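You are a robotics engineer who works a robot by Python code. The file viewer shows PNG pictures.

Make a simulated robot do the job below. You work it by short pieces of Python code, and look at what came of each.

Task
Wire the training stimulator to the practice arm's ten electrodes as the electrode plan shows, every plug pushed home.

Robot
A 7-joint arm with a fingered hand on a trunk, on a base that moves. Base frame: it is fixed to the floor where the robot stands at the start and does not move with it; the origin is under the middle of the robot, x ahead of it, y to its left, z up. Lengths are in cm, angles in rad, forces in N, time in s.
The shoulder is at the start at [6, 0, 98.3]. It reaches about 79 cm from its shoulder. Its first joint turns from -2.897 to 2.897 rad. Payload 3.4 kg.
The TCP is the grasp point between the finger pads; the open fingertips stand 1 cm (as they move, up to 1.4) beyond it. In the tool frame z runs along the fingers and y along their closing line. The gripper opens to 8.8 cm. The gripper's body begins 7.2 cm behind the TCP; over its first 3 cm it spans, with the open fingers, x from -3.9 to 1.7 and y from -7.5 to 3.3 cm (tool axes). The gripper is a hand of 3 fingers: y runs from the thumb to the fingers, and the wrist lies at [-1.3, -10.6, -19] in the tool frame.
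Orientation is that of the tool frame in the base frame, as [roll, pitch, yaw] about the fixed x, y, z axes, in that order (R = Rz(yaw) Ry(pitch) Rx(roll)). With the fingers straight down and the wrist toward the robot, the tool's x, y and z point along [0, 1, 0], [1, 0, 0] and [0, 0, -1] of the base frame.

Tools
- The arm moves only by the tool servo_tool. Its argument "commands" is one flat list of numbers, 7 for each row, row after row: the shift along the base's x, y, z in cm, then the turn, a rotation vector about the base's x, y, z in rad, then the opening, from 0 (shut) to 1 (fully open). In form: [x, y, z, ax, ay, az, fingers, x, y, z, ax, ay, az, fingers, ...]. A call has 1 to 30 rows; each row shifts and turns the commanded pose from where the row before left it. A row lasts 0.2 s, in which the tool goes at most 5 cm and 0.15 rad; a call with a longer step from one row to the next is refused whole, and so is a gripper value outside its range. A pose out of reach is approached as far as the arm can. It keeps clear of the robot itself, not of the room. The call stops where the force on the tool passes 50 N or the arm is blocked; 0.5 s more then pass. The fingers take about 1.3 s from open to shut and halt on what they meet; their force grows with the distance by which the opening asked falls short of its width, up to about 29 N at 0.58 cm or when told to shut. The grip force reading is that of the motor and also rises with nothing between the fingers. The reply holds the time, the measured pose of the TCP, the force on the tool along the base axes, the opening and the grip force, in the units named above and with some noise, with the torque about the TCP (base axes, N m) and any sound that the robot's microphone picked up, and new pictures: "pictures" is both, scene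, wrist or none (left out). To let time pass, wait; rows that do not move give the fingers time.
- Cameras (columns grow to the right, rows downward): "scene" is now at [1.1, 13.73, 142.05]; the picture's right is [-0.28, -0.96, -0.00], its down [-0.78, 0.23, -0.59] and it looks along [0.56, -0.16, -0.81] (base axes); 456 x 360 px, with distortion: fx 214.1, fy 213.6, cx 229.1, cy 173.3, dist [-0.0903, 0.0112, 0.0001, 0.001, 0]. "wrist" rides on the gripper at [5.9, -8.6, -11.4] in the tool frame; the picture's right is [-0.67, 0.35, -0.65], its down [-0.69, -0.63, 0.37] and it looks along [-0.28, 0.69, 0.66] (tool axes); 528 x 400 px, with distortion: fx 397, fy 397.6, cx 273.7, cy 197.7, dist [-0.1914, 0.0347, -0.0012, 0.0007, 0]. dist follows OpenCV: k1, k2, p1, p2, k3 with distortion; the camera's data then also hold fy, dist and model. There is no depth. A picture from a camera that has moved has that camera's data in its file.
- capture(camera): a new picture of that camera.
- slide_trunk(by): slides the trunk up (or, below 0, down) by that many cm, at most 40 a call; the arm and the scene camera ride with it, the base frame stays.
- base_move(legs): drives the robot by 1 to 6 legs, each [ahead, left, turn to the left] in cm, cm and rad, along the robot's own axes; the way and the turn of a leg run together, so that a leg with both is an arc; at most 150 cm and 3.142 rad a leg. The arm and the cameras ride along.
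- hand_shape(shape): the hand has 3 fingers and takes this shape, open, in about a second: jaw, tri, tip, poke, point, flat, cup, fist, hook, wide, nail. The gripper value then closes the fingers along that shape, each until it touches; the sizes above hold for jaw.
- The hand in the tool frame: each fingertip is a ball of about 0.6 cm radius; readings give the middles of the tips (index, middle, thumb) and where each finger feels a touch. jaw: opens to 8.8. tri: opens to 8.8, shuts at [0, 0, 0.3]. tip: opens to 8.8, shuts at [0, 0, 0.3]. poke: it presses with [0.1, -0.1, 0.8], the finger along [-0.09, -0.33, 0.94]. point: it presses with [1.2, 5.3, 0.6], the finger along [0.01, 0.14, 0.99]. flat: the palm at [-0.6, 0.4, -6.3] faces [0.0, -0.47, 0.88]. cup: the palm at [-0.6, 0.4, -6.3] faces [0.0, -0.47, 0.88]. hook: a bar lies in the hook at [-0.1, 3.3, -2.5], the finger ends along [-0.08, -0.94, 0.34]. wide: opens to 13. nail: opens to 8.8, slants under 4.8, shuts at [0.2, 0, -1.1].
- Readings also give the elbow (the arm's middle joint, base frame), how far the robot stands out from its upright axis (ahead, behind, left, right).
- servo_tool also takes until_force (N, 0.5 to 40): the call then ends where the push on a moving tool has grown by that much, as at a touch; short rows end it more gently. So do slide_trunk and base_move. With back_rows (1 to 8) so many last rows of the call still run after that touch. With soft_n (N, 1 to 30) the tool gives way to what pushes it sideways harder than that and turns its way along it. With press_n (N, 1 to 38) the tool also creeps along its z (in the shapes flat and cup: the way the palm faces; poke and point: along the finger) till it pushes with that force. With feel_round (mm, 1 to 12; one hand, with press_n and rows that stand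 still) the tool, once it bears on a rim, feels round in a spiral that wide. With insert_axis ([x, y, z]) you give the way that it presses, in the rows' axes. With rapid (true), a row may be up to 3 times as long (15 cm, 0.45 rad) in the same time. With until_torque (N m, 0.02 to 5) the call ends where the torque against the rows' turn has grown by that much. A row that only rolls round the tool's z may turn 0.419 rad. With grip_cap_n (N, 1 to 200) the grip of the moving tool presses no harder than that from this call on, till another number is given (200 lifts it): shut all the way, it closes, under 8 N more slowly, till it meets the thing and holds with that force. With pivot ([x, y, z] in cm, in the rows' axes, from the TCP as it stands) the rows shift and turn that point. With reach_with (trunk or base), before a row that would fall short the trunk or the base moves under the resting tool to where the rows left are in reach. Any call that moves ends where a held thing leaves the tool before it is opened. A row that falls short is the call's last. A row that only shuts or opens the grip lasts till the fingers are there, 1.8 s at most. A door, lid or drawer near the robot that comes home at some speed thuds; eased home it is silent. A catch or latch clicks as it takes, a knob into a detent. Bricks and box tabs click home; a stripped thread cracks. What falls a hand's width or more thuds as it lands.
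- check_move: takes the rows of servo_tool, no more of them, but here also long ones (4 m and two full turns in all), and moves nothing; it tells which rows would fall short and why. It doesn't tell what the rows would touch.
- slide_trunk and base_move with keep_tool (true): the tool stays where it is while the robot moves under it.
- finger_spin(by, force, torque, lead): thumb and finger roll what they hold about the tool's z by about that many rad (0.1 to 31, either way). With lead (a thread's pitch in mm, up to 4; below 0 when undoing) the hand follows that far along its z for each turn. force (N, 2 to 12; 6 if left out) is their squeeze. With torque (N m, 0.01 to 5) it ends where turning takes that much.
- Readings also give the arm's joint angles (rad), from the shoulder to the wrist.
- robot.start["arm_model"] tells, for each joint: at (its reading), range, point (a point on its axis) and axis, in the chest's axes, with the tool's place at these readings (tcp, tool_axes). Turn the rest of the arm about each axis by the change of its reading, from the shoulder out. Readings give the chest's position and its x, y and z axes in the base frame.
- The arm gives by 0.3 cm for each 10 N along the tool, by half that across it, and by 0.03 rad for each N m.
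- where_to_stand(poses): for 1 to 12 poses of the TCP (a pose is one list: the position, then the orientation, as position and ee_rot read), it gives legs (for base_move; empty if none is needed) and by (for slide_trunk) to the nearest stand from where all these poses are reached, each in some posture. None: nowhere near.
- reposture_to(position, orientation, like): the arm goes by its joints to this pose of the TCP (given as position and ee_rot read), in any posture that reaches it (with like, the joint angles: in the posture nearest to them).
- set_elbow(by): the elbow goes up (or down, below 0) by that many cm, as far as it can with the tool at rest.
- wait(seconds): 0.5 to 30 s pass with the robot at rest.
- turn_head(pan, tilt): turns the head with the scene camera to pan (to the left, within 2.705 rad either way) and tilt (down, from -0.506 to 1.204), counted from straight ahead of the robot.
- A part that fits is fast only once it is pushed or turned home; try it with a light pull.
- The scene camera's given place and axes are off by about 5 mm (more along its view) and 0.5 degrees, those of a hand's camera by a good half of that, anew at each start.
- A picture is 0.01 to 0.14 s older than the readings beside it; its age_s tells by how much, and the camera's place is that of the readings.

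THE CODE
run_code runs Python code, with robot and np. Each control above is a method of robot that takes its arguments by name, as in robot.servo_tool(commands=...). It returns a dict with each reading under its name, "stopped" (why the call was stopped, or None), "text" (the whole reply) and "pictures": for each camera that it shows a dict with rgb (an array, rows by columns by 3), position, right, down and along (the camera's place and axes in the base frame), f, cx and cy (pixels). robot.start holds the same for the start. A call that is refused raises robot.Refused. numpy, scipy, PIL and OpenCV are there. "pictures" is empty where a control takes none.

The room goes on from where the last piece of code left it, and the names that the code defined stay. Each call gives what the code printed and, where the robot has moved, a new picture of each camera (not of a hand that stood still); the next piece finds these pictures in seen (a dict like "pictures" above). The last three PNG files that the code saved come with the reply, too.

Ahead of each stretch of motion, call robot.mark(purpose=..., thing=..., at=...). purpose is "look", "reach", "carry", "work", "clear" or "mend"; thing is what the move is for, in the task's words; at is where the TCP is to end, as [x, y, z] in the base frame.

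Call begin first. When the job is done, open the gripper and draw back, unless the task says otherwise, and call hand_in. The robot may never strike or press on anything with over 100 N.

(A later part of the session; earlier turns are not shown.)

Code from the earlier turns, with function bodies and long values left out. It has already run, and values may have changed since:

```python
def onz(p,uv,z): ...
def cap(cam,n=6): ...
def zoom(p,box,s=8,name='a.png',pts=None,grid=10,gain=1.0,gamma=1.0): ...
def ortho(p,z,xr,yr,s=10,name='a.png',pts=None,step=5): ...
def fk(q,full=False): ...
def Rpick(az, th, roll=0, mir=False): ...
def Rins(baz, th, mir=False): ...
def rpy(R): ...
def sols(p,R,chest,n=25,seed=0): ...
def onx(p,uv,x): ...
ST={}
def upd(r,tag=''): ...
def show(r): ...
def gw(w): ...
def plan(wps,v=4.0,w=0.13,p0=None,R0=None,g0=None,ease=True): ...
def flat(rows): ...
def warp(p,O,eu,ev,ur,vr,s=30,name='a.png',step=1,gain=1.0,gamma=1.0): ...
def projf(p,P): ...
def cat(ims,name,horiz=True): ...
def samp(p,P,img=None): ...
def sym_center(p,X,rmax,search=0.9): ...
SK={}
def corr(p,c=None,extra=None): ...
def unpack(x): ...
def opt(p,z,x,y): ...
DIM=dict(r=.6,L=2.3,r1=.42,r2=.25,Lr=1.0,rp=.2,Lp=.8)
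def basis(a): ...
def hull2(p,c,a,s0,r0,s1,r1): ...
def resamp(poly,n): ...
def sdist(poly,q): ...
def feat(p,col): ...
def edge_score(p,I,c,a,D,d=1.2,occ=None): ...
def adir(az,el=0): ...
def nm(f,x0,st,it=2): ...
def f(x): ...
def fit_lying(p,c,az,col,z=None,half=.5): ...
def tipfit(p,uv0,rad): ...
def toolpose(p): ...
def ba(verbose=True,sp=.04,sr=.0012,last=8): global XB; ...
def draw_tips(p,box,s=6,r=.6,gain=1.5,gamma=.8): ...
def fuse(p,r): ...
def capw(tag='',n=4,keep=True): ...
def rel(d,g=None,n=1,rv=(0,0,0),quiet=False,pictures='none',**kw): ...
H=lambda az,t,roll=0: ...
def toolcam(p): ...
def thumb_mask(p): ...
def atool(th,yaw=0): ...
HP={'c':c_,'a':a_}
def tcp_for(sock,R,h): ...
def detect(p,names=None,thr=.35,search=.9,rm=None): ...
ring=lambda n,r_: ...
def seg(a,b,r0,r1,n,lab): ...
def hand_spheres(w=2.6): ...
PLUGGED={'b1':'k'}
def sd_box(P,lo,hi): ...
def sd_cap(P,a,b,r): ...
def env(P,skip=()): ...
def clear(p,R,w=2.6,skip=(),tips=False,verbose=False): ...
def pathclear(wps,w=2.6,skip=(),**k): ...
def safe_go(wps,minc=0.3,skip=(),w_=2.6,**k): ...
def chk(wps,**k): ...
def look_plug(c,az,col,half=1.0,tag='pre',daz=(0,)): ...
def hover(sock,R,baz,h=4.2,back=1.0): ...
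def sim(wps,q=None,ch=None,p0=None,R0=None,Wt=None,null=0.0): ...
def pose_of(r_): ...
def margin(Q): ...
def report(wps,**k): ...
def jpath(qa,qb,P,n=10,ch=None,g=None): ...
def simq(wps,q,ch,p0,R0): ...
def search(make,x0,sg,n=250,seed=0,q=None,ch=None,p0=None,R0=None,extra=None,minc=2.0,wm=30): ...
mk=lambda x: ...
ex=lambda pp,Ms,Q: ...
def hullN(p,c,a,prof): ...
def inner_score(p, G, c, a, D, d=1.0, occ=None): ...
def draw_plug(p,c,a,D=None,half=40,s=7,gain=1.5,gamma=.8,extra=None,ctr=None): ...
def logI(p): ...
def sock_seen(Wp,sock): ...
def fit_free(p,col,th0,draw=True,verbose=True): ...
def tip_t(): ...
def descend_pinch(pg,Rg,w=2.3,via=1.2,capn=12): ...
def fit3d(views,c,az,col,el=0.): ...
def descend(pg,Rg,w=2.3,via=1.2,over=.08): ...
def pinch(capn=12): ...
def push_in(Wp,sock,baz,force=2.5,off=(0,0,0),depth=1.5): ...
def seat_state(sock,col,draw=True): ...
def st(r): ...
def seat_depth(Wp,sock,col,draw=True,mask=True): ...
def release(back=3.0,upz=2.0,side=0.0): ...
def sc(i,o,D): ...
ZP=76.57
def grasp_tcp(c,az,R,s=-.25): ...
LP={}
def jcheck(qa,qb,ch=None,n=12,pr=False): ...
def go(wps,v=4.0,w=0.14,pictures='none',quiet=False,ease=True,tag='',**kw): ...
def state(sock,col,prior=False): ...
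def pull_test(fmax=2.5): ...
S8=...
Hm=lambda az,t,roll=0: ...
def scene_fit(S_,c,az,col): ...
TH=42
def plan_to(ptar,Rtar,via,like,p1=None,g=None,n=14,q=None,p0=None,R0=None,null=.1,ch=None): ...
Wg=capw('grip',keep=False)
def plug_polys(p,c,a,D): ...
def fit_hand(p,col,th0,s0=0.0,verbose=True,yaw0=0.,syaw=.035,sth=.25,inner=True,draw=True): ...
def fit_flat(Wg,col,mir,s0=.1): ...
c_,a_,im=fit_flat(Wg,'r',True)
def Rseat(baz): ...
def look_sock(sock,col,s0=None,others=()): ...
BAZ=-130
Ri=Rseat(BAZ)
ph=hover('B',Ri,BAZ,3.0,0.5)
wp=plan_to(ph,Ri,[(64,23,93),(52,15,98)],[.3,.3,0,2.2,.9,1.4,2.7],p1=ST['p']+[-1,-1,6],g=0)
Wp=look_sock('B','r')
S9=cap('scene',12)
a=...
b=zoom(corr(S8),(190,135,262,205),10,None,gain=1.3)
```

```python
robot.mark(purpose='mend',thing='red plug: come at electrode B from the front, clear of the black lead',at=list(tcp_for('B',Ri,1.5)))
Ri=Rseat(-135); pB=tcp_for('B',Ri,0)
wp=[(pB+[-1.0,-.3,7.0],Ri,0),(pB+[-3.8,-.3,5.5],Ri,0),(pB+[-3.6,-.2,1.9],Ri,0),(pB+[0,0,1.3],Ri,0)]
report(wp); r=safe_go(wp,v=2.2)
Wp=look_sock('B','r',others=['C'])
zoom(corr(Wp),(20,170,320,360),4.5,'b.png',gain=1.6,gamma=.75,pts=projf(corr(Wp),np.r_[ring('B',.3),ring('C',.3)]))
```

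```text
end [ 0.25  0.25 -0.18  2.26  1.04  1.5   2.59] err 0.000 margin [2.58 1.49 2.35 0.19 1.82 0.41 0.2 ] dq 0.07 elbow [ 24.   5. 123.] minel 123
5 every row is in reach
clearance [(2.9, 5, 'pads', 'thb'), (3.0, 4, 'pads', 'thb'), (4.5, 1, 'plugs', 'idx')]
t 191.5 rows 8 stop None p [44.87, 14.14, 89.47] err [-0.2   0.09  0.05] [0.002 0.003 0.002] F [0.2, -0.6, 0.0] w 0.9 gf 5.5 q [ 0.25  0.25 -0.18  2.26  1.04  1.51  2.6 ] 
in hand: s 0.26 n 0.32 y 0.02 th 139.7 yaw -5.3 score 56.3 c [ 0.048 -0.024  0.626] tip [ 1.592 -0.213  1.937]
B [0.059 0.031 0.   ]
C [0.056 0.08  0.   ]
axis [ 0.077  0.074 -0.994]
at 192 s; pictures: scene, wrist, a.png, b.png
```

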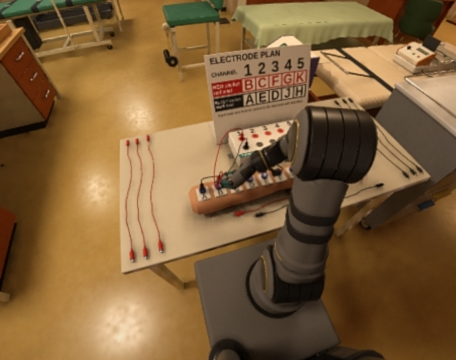

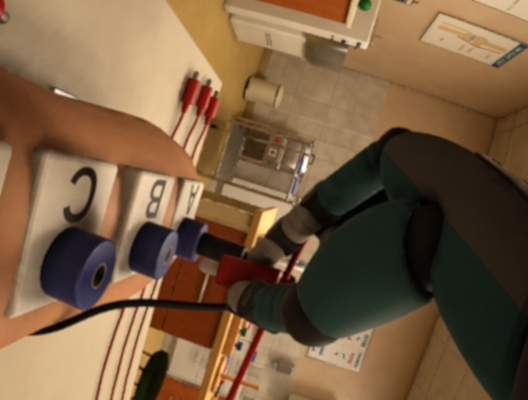

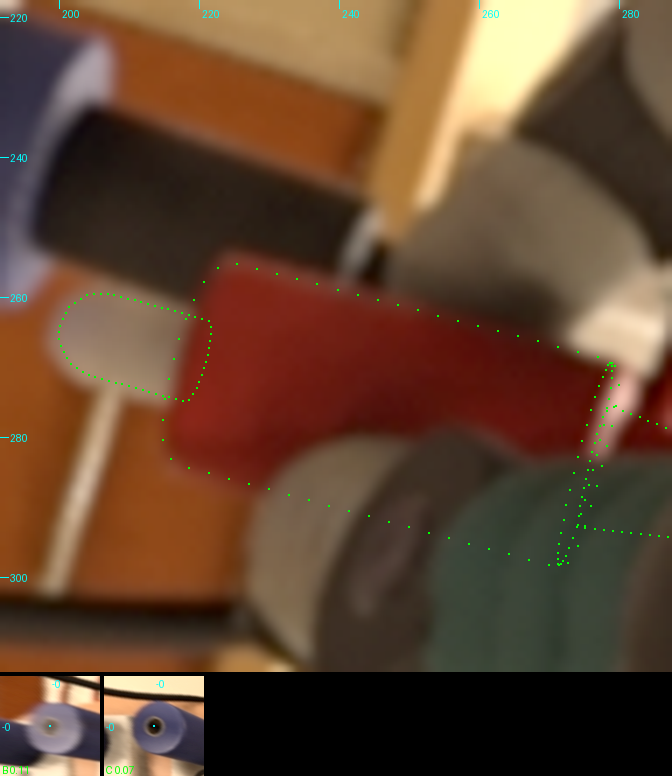

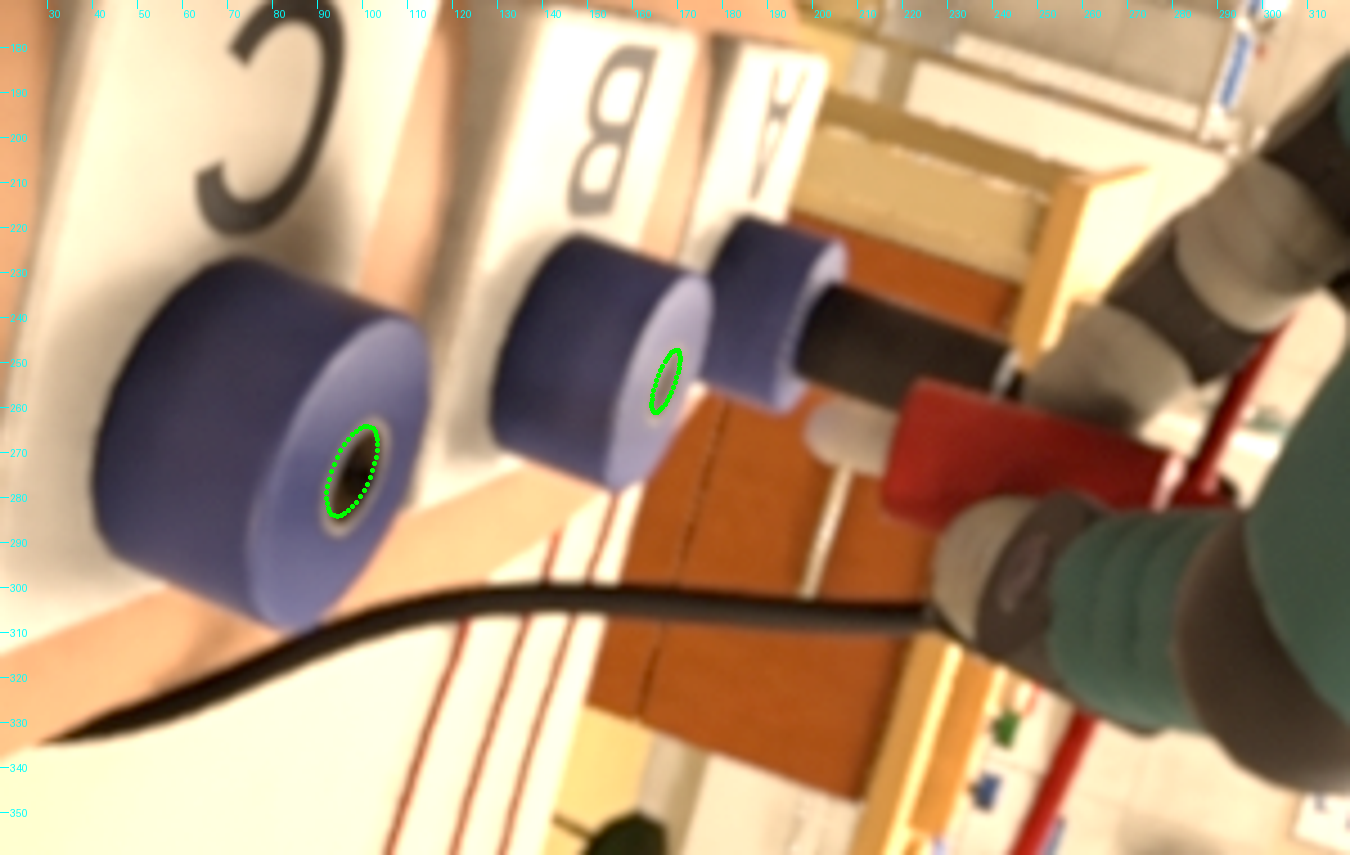

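```python
def feat(p,col):
    f=p['rgb'].astype(np.float32)
    if col=='k': I=np.sqrt(np.minimum(f.max(2),130)+2)*10
    else: I=-np.clip((f[...,0]-2.0*f[...,1]+.5*f[...,2]*0)/(f[...,0]+12),-.15,.6)*170
    return I
def state(sock,col,show_=False):
    Wp=capw(sock+'seat',4,keep=False); mir=HP['a'][0]>0
    c_,a_,im=fit_hand(Wp,col,np.arctan2(HP['a'][2],-HP['a'][0]),yaw0=np.arcsin(HP['a'][1]),syaw=.02 if mir else .07,s0=HP.get('s_',0.),verbose=False)
    mid=(Wp['tips'][0]+Wp['tips'][2])/2; HP['s_']=float((c_-mid)@a_)
    cw=Wp['tcp']+Wp['R']@c_-HP['s']; aw=Wp['R']@a_; pin=cw+aw*(DIM['L']/2+DIM['Lp']); rear=cw-aw*DIM['L']/2
    r=ST['r']; print('  pin',pin.round(2),'rear',rear[:2].round(2),'s %.2f'%HP['s_'],'th %.0f yaw %.0f'%(np.degrees(np.arctan2(a_[2],-a_[0])),np.degrees(np.arcsin(a_[1]))),'dTCP',(Wp['tcp']-HP['face']).round(2),'F',r['wrist_force'],'gf',r['grasp_force'],'thumb x',r['fingertips'][2][0],r.get('heard') or '')
    return dict(pin=pin,rear=rear,c=cw,im=im,W=Wp)
c_,a_,im=fit_hand(Wp,'r',np.radians(139),s0=.2,yaw0=np.radians(-4.9),syaw=.012); HP.update(c=c_,a=a_)
def push_in(Wp,sock,baz,force=3.0,off=(0,0,0),depth=.9):
    Ri=Rseat(baz); s_=sock_seen(Wp,sock)+off; p_=s_-Ri@tip_t(); HP['face']=p_.copy(); HP['s']=s_
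    h=ST['p'][2]-p_[2]; wps=([(p_+[0,0,1.3],Ri,0)] if h>2 else [])+[(p_+[0,0,.45],Ri,0)]
    rows,_,_=plan(wps,v=1.5 if h>2 else .5,w=.05,ease=False)
    n=int(round((.45+depth)/.15)); rows=np.r_[rows,[[0,0,-.15,0,0,0,0]]*n]
    r=upd(robot.servo_tool(commands=flat(rows),pictures='none',until_force=force),sock+' push')
    print('touch:',(r['stopped'] or 'no stop')[:18],r.get('heard') or ''); return r
robot.mark(purpose='work',thing='red lead plug into electrode B',at=list(tcp_for('B',Rseat(-135),-.85)))
r=push_in(Wp,'B',-135); s=state('B','r')
cat([s['im'],zoom(corr(s['W']),(160,215,256,311),7,None,gain=1.6,gamma=.75)],'a.png')
```

```text
in hand: s 0.27 n 0.34 y 0.02 th 139.1 yaw -5.3 score 72.3 c [ 0.038 -0.019  0.641] tip [ 1.569 -0.206  1.968]
touch: stopped in row 11: 
  pin [-0.05 -0.17 -0.3 ] rear [0.2  0.09] s 0.25 th 146 yaw -5 dTCP [ 0.15 -0.09 -0.3 ] F [-0.9, 1.2, 0.1] gf 8.1 thumb x 0.05
at 194 s; pictures: scene, wrist, a.png
```

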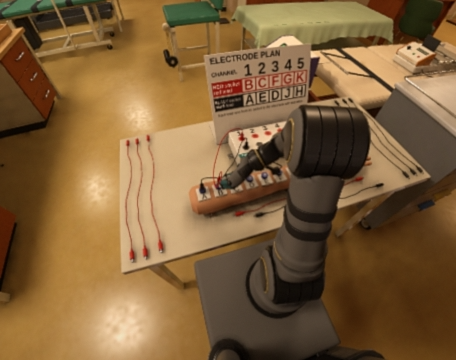

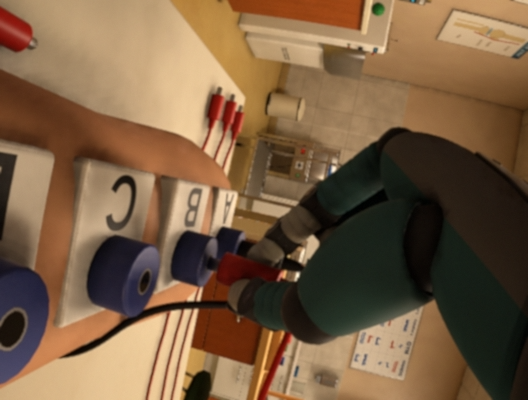

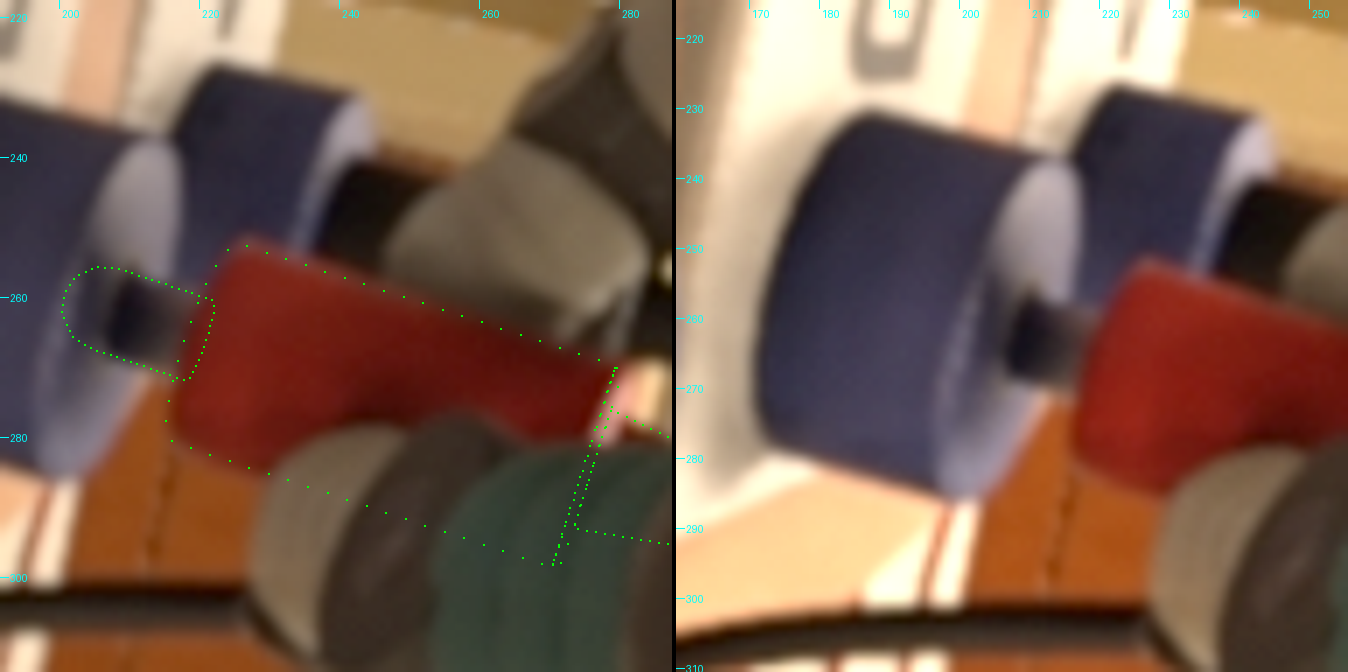

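```python
def press_home(corr_xy=(0,0),n=8,force=14):
    rows=[[corr_xy[0],corr_xy[1],-.12,0,0,0,0]]+[[0,0,-.15,0,0,0,0]]*n
    r=upd(robot.servo_tool(commands=flat(rows),pictures='none',until_force=force,grip_cap_n=27),'press'); print('press:',(r['stopped'] or 'no stop')[:18],r.get('heard') or ''); return r
r=press_home((-.15,.02)); s=state('B','r')
cat([s['im'],zoom(corr(s['W']),(160,215,256,311),7,None,gain=1.6,gamma=.75)],'a.png')
```

```text
press: stopped in row 9:  
  pin [ 0.15  0.37 -0.36] rear [-0.45 -0.23] s 0.04 th 124 yaw -5 dTCP [-0.18 -0.14 -0.93] F [-2.5, 1.6, 4.7] gf 27.1 thumb x -0.56
at 197 s; pictures: scene, wrist, a.png
```

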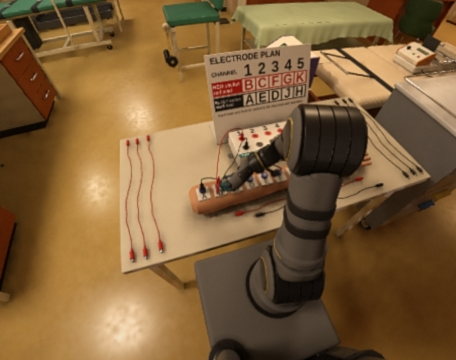

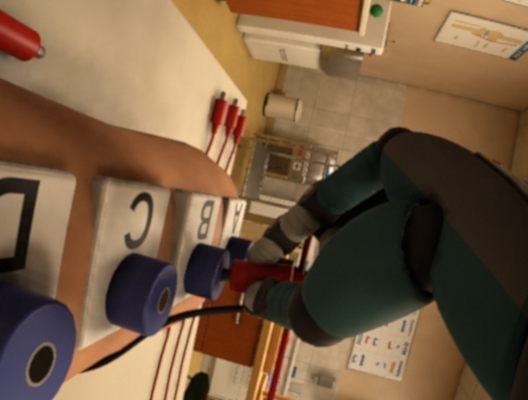

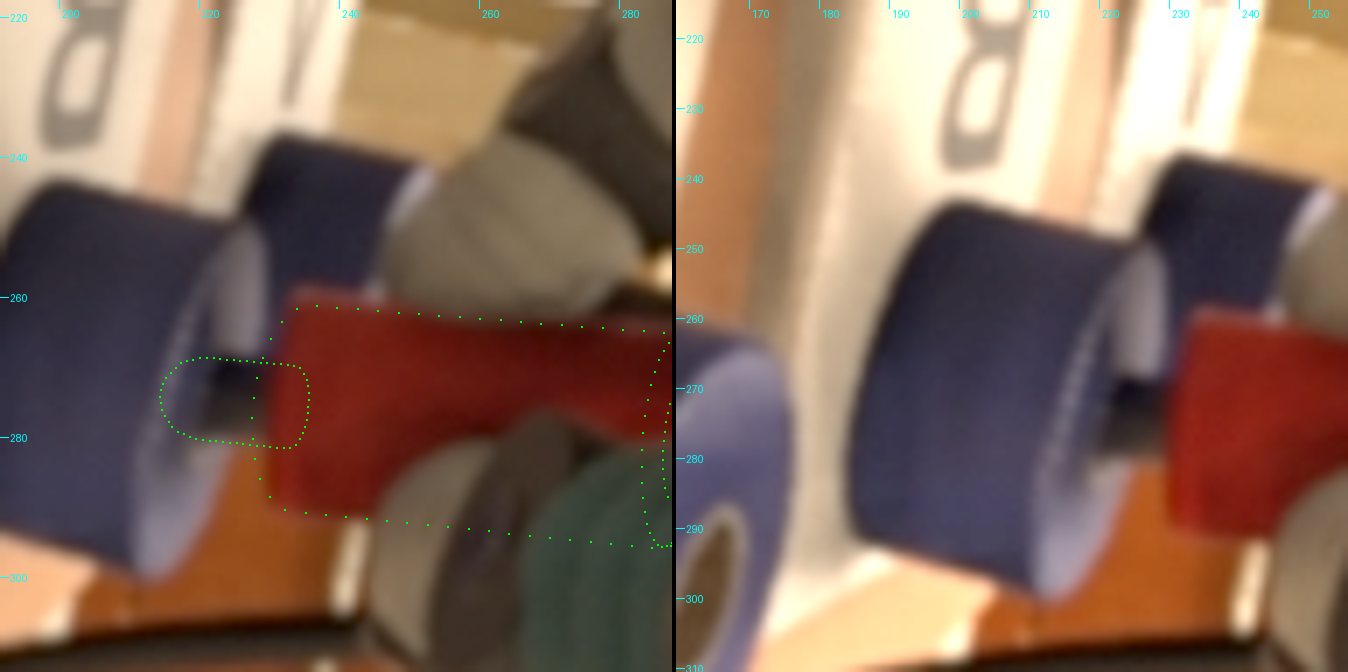

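```python
r=rel((0,0,0),n=1,quiet=True,grip_cap_n=9); st(r)
r=rel((.2,.1,.35),n=2,quiet=True); st(r)
s=state('B','r')
cat([s['im'],zoom(corr(s['W']),(180,225,276,321),7,None,gain=1.6,gamma=.75)],'a.png')
```

```text
d [-0.11 -0.15 -0.92] F [-2.2, 0.0, 4.6] T [0.02, 0.02, 0.06] w 0.33 gf 9.8 [0.02, 0.99, 0.37] [-0.53, -0.79, 0.24] None
d [ 0.16 -0.1  -0.75] F [-2.6, -0.7, 1.7] T [0.04, 0.07, -0.01] w 0.32 gf 8.8 [0.14, 0.97, 0.39] [-0.31, -0.95, 0.27] None
  pin [-0.06 -0.17 -0.4 ] rear [0.16 0.04] s 0.02 th 144 yaw -5 dTCP [ 0.07 -0.06 -0.68] F [-2.6, -0.7, 1.7] gf 8.8 thumb x -0.31
at 199 s; pictures: scene, wrist, a.png
```

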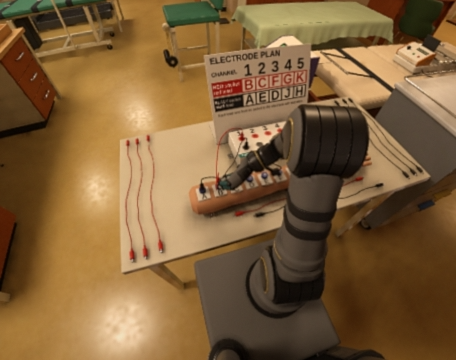

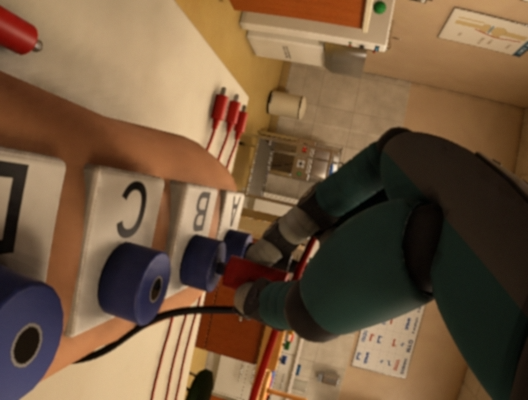

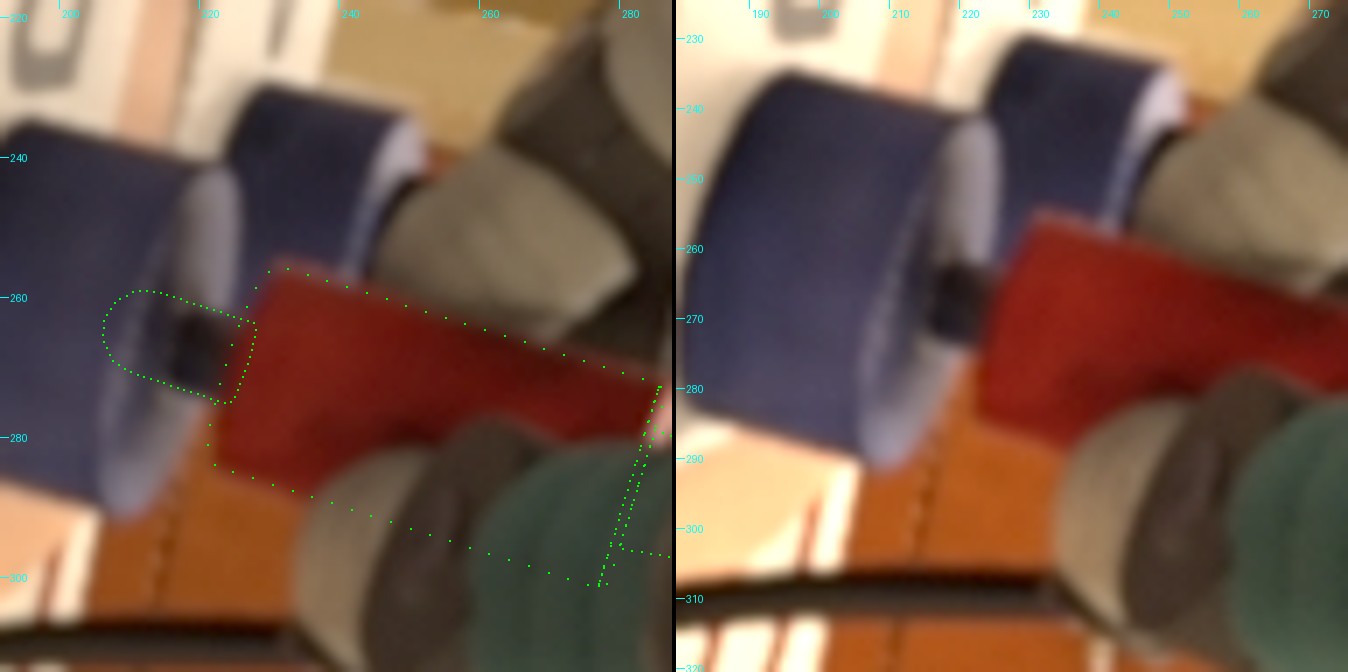

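```python
rows=[[0,0,-.15,0,0,0,0]]*5
r=upd(robot.servo_tool(commands=flat(rows),pictures='none',until_force=11,grip_cap_n=20)); print((r['stopped'] or 'no stop')[:18]); st(r)
s=state('B','r')
cat([s['im'],zoom(corr(s['W']),(180,225,276,321),7,None,gain=1.6,gamma=.75)],'a.png')
```

```text
no stop
d [ 0.03 -0.16 -1.09] F [-2.9, 0.5, 11.6] T [0.08, 0.05, -0.01] w 0.3 gf 19.6 [0.14, 0.97, 0.39] [-0.55, -0.72, 0.15] None
  pin [ 0.14  0.15 -0.42] rear [-0.09  0.01] s -0.10 th 135 yaw -6 dTCP [ 0.03 -0.06 -0.98] F [-2.9, 0.5, 11.6] gf 19.6 thumb x -0.55
at 200 s; pictures: scene, wrist, a.png
```

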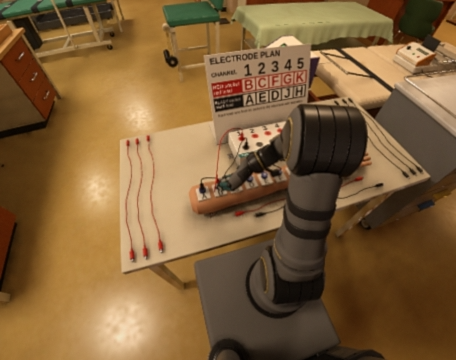

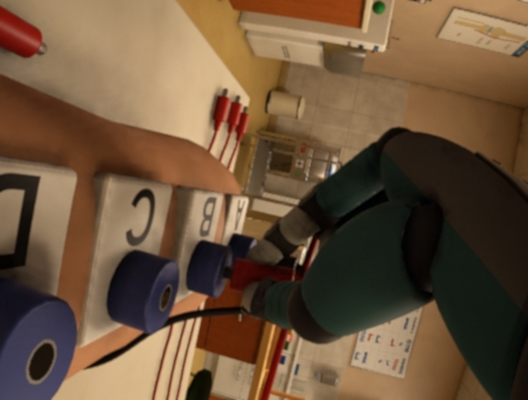

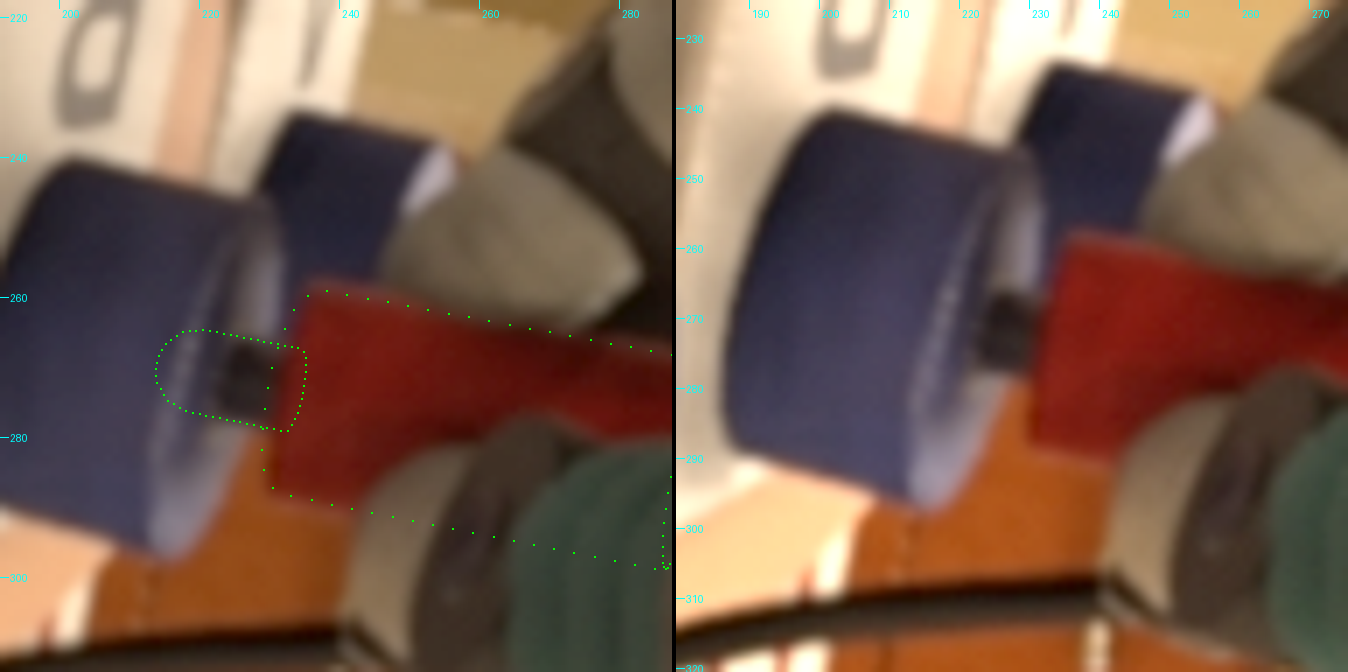

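```python
r=rel((.16,-.15,0),n=1,quiet=True); st(r)
if not r.get('heard'):
    r=rel((.05,-.05,-.15),n=1,quiet=True); st(r)
s=state('B','r')
cat([s['im'],zoom(corr(s['W']),(180,225,276,321),7,None,gain=1.6,gamma=.75)],'a.png')
```

```text
d [-0.13 -0.1  -1.08] F [-4.9, 2.0, 9.7] T [0.07, 0.08, 0.05] w 0.28 gf 20.3 [-0.01, 1.01, 0.46] [-0.48, -0.75, 0.11] None
d [ 0.02 -0.19 -1.26] F [-6.8, 2.3, 8.0] T [0.1, 0.1, 0.03] w 0.29 gf 20.2 [0.05, 1.1, 0.41] [-0.45, -0.72, 0.2] snap
  pin [-0.05 -0.08 -0.77] rear [ 0.04 -0.01] s -0.02 th 141 yaw -5 dTCP [ 0.09 -0.18 -1.21] F [-6.8, 2.3, 8.0] gf 20.2 thumb x -0.45 snap
at 201 s; pictures: scene, wrist, a.png
```

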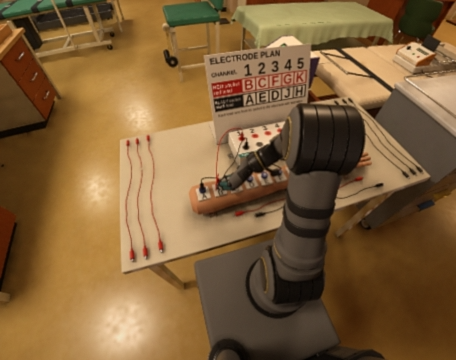

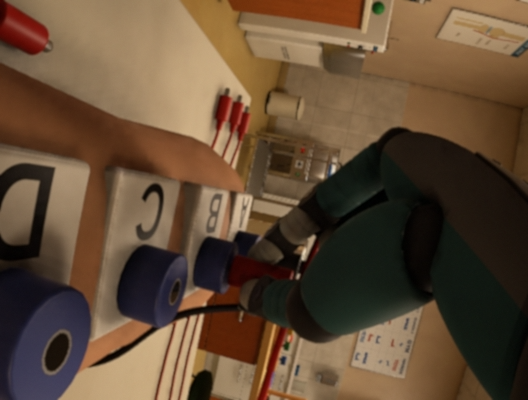

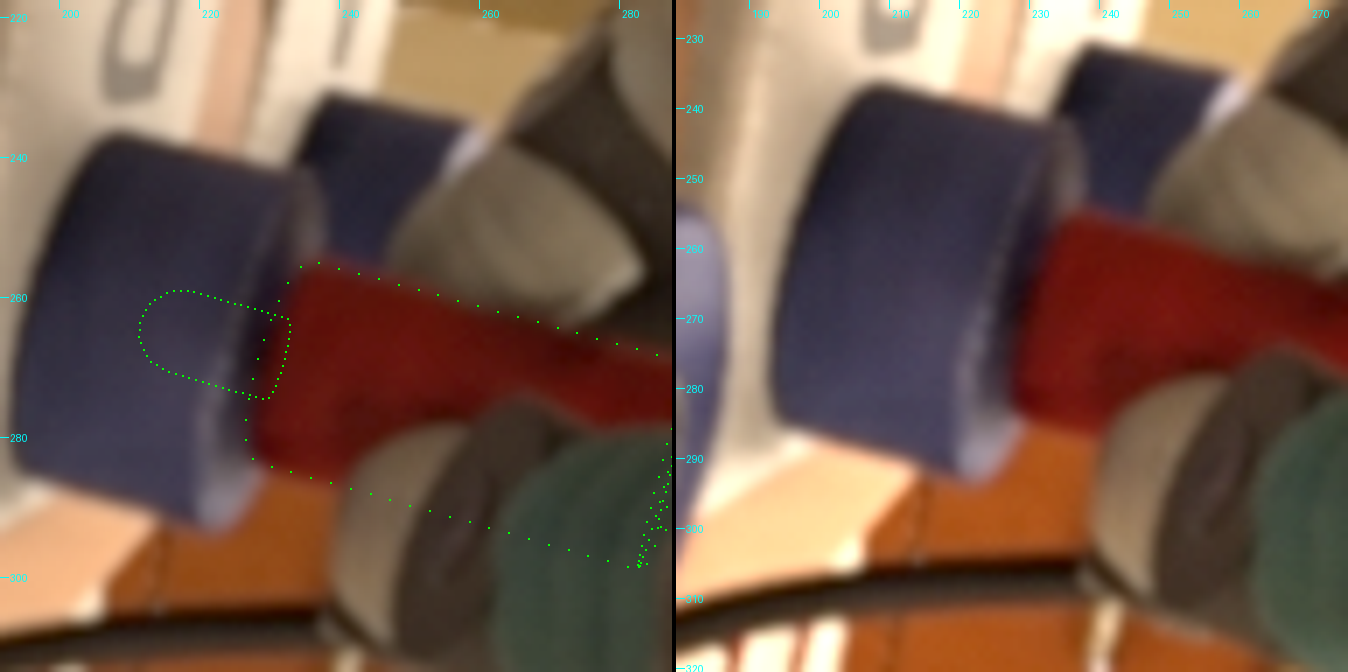

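```python
r=rel((-.08,.04,-.17),n=1,quiet=True); st(r)
Wp=capw('home',keep=False); seat_depth(Wp,'B','r',False)
r=pull_test()
if r['wrist_force'][2]<-1.2:
    robot.mark(purpose='clear',thing='red lead plug in electrode B',at=list(ST['p']+[-2.5,-2.5,3.5]))
    r=release(4,.8); PLUGGED['B']='r'
    Wp=capw('Bafter',6); g,im=seat_depth(Wp,'B','r'); im.save('b.png')
    S10=cap('scene',8); ortho(corr(S10),ZP,(25,90),(-75,50),11,'a.png',step=5)
```

```text
d [-0.   -0.19 -1.37] F [-6.0, 1.4, 10.7] T [0.11, 0.04, 0.0] w 0.29 gf 20.1 [0.05, 1.1, 0.41] [-0.39, -0.71, 0.08] None
B gap 0.06 score 70.8
pull [1.4, -1.5, -1.8] dTCP [ 0.15 -0.14 -1.17] 
released [43.33, 11.55, 90.22] [0.3, -0.3, -0.3] None None
B gap 0.04 score 53.4
at 206 s; pictures: scene, wrist, b.png, a.png
```

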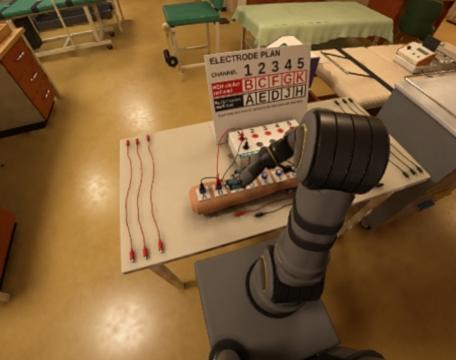

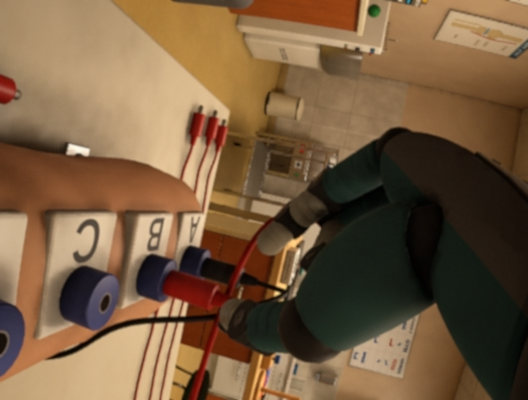

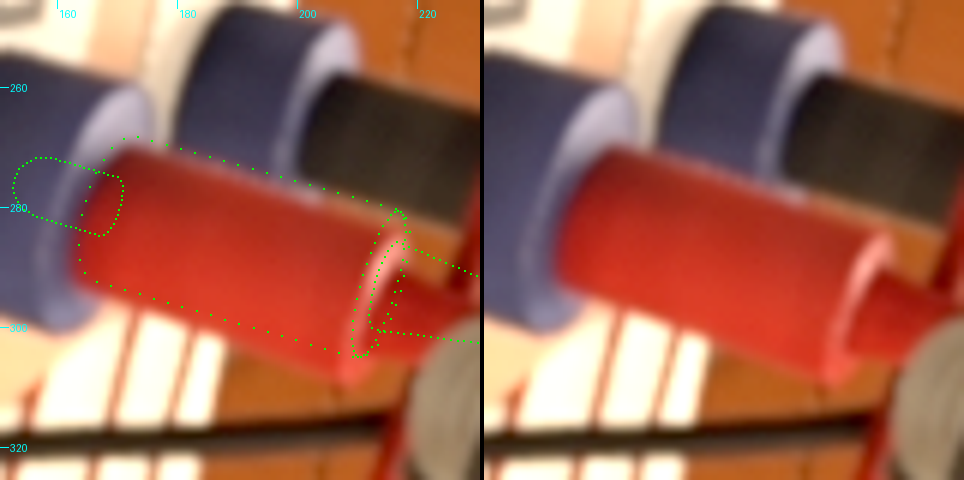

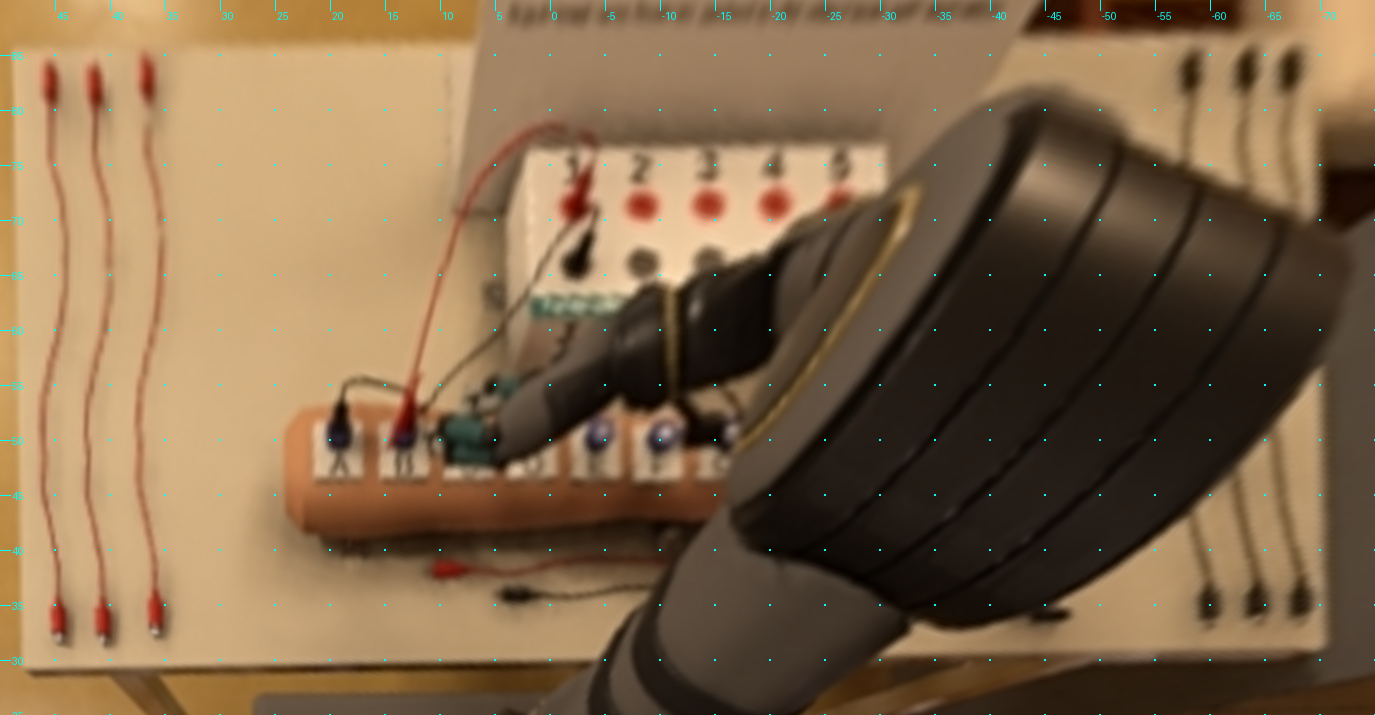

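```python
TH=32; c,az=LP['R3n']; Rg=H(az,TH); pg=grasp_tcp(c,az,Rg); ppre=pg+[0,0,5]
wp=plan_to(ppre,Rg,[(35.5,17,95),(34,30,90)],[-1.05,.7,-.26,1.6,0,1.6,2.1],p1=ST['p']+[-3,-2,3],g=gw(2.3))
report(wp+[(pg,Rg,None)])
robot.mark(purpose='reach',thing='red lead for channel 2, near plug',at=list(pg))
r=safe_go(wp)
c2,az2,Wp=look_plug(c,az,'r',half=.6)
```

```text
end [-0.68  0.96  0.36  1.37 -0.26  1.7   2.46] err 0.000 margin [2.18 1.1  2.19 0.28 1.99 0.21 0.25] dq 0.06 elbow [ 31.  24. 111.] minel 111
21 every row is in reach
clearance [(4.2, 1, 'plugs', 'idx'), (5.3, 12, 'plugs', 'cam'), (5.7, 13, 'plugs', 'cam')]
t 210.3 rows 20 stop None p [34.68, 35.82, 82.01] err [-0.01 -0.04  0.  ] [-0.005  0.     0.008] F [-0.3, -0.3, 0.9] w 2.4 gf 0.0 q [-0.69  0.84  0.36  1.38 -0.23  1.8   2.44] 
plug [34.158 35.888 76.57 ] az 180.1 score 148.7
at 210 s; pictures: scene, wrist, a.png
```

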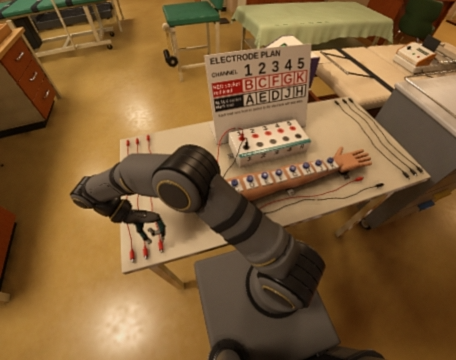

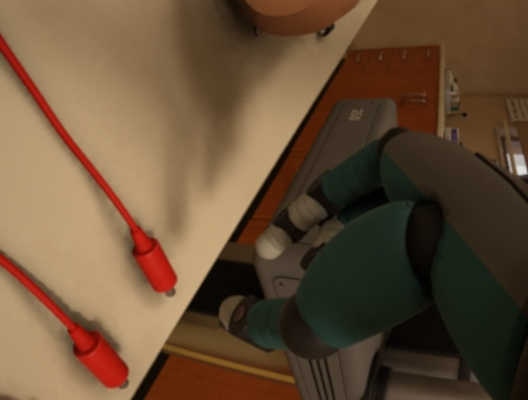

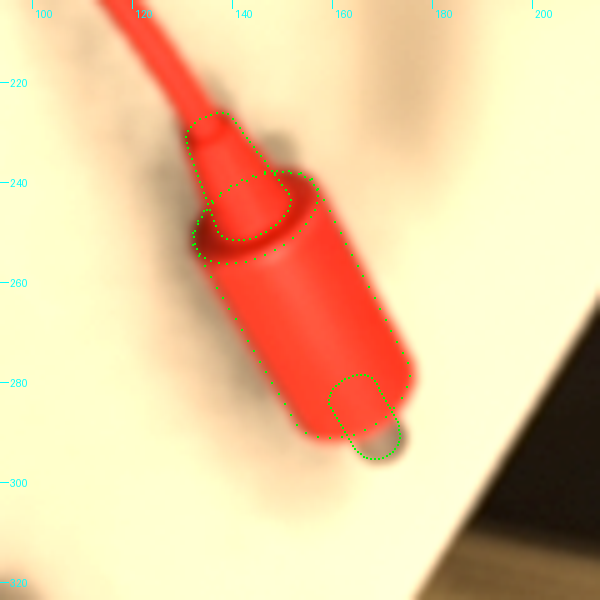

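```python
def grab(c,az,th,col,mir=False,roll=0,s=-.25,dz=0.08):
    Rg=Rpick(az,th,roll,mir); pg=grasp_tcp(c,az,Rg,s)+[0,0,dz]
    r=descend(pg,Rg,over=0.0)
    if ST['p'][2]>pg[2]+.45: raise RuntimeError('stopped high')
    if r['wrist_force'][2]>1.5 or r['stopped']: r=rel((0,0,.12),n=1,quiet=True)
    r=pinch(12); t=r.get('touch')
    if (not t) or (not t[0]) or (not t[2]) or t[0][2]>.8 or t[2][2]>.8 or r['wrist_force'][2]>2.5:
        r=upd(robot.servo_tool(commands=flat([[0,0,.17,0,0,0,0],[0,0,0,0,0,0,0]]),pictures='none')); t=r.get('touch'); print('eased',r['grip_width'],r['grasp_force'],r['fingertips'],t)
    Wg=capw('grip',keep=False); c_,a_,im=fit_flat(Wg,col,mir); im.save('b.png')
    mid=(Wg['tips'][0]+Wg['tips'][2])/2; HP.update(c=c_,a=a_,s_=float((c_-mid)@a_))
    d=Wg['tips'][0][1]-Wg['tips'][2][1]
    if not(t and t[0] and t[2] and 1.7<d<2.35): raise RuntimeError('poor grip %s'%d)
    return Rg,pg
Rg,pg=grab(c2,az2,TH,'r')
HP['a']=atool(np.radians(TH))
Ri=Rseat(-90); ph=hover('r2',Ri,-90,4.2,.5)
wp=plan_to(ph,Ri,[(26,35,90),(39,31,101),(54,17,104),(64.5,-3,99)],[.6,.9,-.1,1.3,1.4,1.2,-1.0],p1=ST['p']+[-4,0,6],g=0,n=16)
report(wp+[(tcp_for('r2',Ri,-.9),Ri,0)])
robot.mark(purpose='carry',thing='red lead plug to red socket 2',at=list(tcp_for('r2',Ri,0)))
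r=safe_go(wp)
Wp=look_sock('r2','r')
```

```text
down err [ 0.14  -0.048 -0.056] F [-0.3, 0.5, 0.2] None False
pinch w 1.05 gf 11.9 F [-0.1, 0.3, 0.6] [[0.11, 0.9, 0.33], [-0.63, -0.41, -4.42], [0.09, -0.96, 0.26]] [[0.13, 0.58, 0.3], None, [-0.01, -0.6, 0.19]]
in hand: s 0.18 n 0.15 y -0.01 th 31.4 yaw 0.3 score 97.9 c [ 0.027 -0.04   0.518] tip [-1.71  -0.029  1.578]
end [ 0.94  1.12  0.51  1.15  0.8   1.06 -0.8 ] err 0.000 margin [1.91 0.94 2.05 0.58 2.06 0.1  0.49] dq 0.11 elbow [ 30. -11. 107.] minel 107
29 every row is in reach
clearance [(3.7, 1, 'table', 'idx'), (5.5, 29, 'plugs', 'idx'), (5.9, 28, 'plugs', 'idx')]
t 220.7 rows 27 stop None p [65.7, -6.66, 89.06] err [-0.06 -0.05  0.06] [-0.008  0.001  0.002] F [-0.4, 0.1, 0.1] w 0.98 gf 11.6 q [ 0.97  1.02  0.55  1.16  0.77  1.1  -0.7 ] 
in hand: s 0.10 n 0.20 y -0.02 th 31.8 yaw -1.2 score 128.8 c [ 0.135 -0.056  0.465] tip [-1.595 -0.099  1.536]
r2 [ 0.054 -0.005  0.   ]
axis [-0.023 -0.012 -1.   ]
at 221 s; pictures: scene, wrist, b.png, a.png
```

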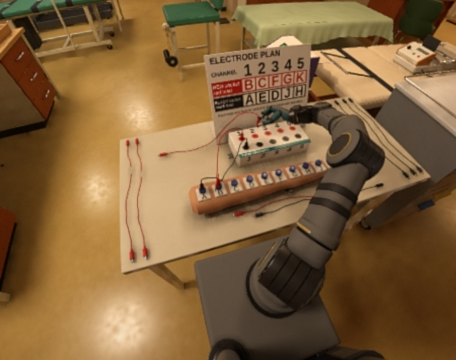

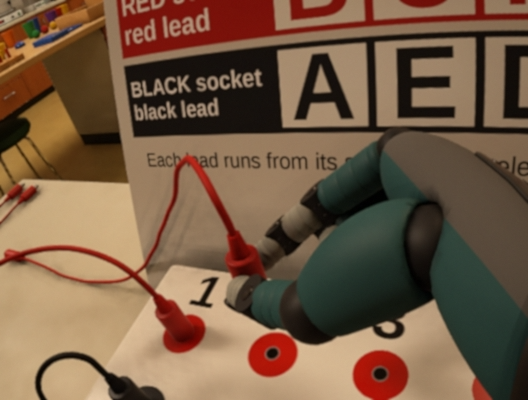

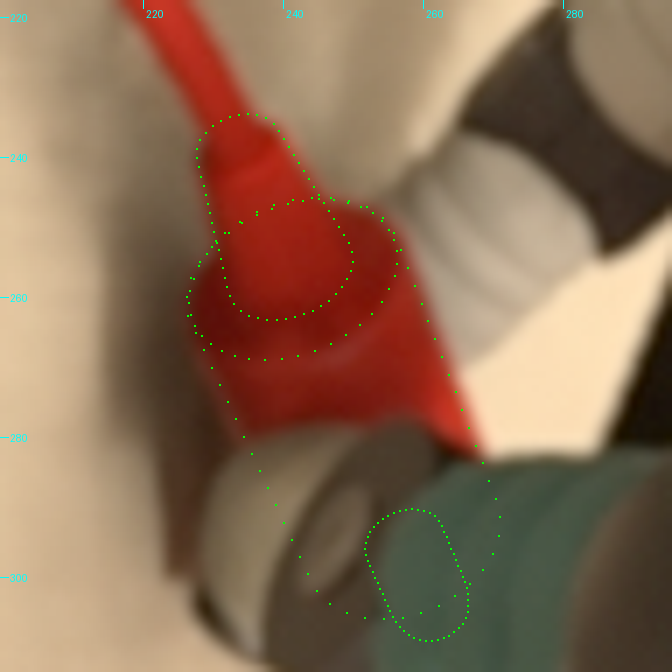

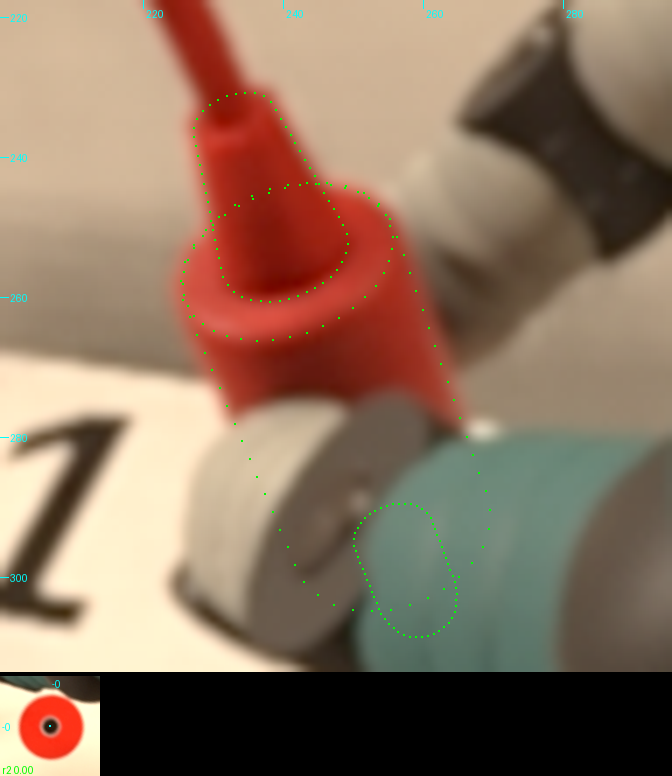

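```python
def thumb_dir():
    y=ST['R'][:,1]; d=-np.array([y[0],y[1]]); return d/np.linalg.norm(d)
def press(corr_xy,ff=.1,n=8,force=13,capn=24):
    td=thumb_dir()*ff/3
    rows=[[corr_xy[0],corr_xy[1],-.12,0,0,0,0]]+[[td[0],td[1],-.15,0,0,0,0]]*3+[[0,0,-.15,0,0,0,0]]*(n-3)
    r=upd(robot.servo_tool(commands=flat(rows),pictures='none',until_force=force,grip_cap_n=capn),'press'); print('press:',(r['stopped'] or 'no stop')[:18],r.get('heard') or ''); return r
def insert(Wp,sock,col,baz,ff=.08):
    robot.mark(purpose='work',thing='%s lead plug into %s'%('red' if col=='r' else 'black',sname(sock)),at=list(tcp_for(sock,Rseat(baz),-.85)))
    r=push_in(Wp,sock,baz); snapped=bool(r.get('heard')); s=state(sock,col); s['im'].save('a.png')
    if not snapped:
        if s['pin'][2]>-.14 or np.linalg.norm(s['pin'][:2])>.3: print('NOT IN MOUTH'); return False,s
        e=-.5*(s['c'][:2]+(s['W']['tcp']-HP['face'])[:2])*.6
        r=press(e,ff); snapped=bool(r.get('heard')); s=state(sock,col); s['im'].save('a.png')
    return snapped,s
def sname(n): return 'electrode '+n if len(n)==1 else ('red' if n[0]=='r' else 'black')+' socket '+n[1]
def finish(sock,col,back=4,upz=1.0,side=0.):
    if ST['r']['wrist_force'][2]<6.5: r=rel((0,0,-.18),n=1,quiet=True); st(r)
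    r=pull_test()
    Wp=capw('pull',keep=False); g,_=seat_depth(Wp,sock,col,False)
    if r['wrist_force'][2]>-1.2 or g>.25: print('CHECK'); return False
    zt=ST['R'][:,2]; robot.mark(purpose='clear',thing='plug in '+sname(sock),at=list(ST['p']-zt*back+[0,0,upz]))
    r=release(back,upz,side); PLUGGED[sock]=col
    Wp=capw(sock+'after',6,keep=False); g,im=seat_depth(Wp,sock,col); im.save('a.png'); return True
ok,s=insert(Wp,'r2','r',-90)
if ok: finish('r2','r')
```

```text
touch: stopped in row 10: 
  pin [-0.08  0.02 -0.18] rear [-0.05 -0.01] s 0.24 th 32 yaw -2 dTCP [-0.07  0.   -0.04] F [-0.5, 0.1, -0.5] gf 12.0 thumb x 0.11 
press: no stop snap
  pin [-0.03 -0.05 -0.88] rear [0.01 0.04] s 0.09 th 30 yaw -2 dTCP [-0.04  0.03 -0.92] F [1.4, -1.8, 11.6] gf 23.9 thumb x 0.2 snap
pull [2.9, -0.5, -0.8] dTCP [-0.06  0.03 -0.74] 
r2 gap -0.02 score 111.7
CHECK
at 228 s; pictures: scene, wrist, a.png
```

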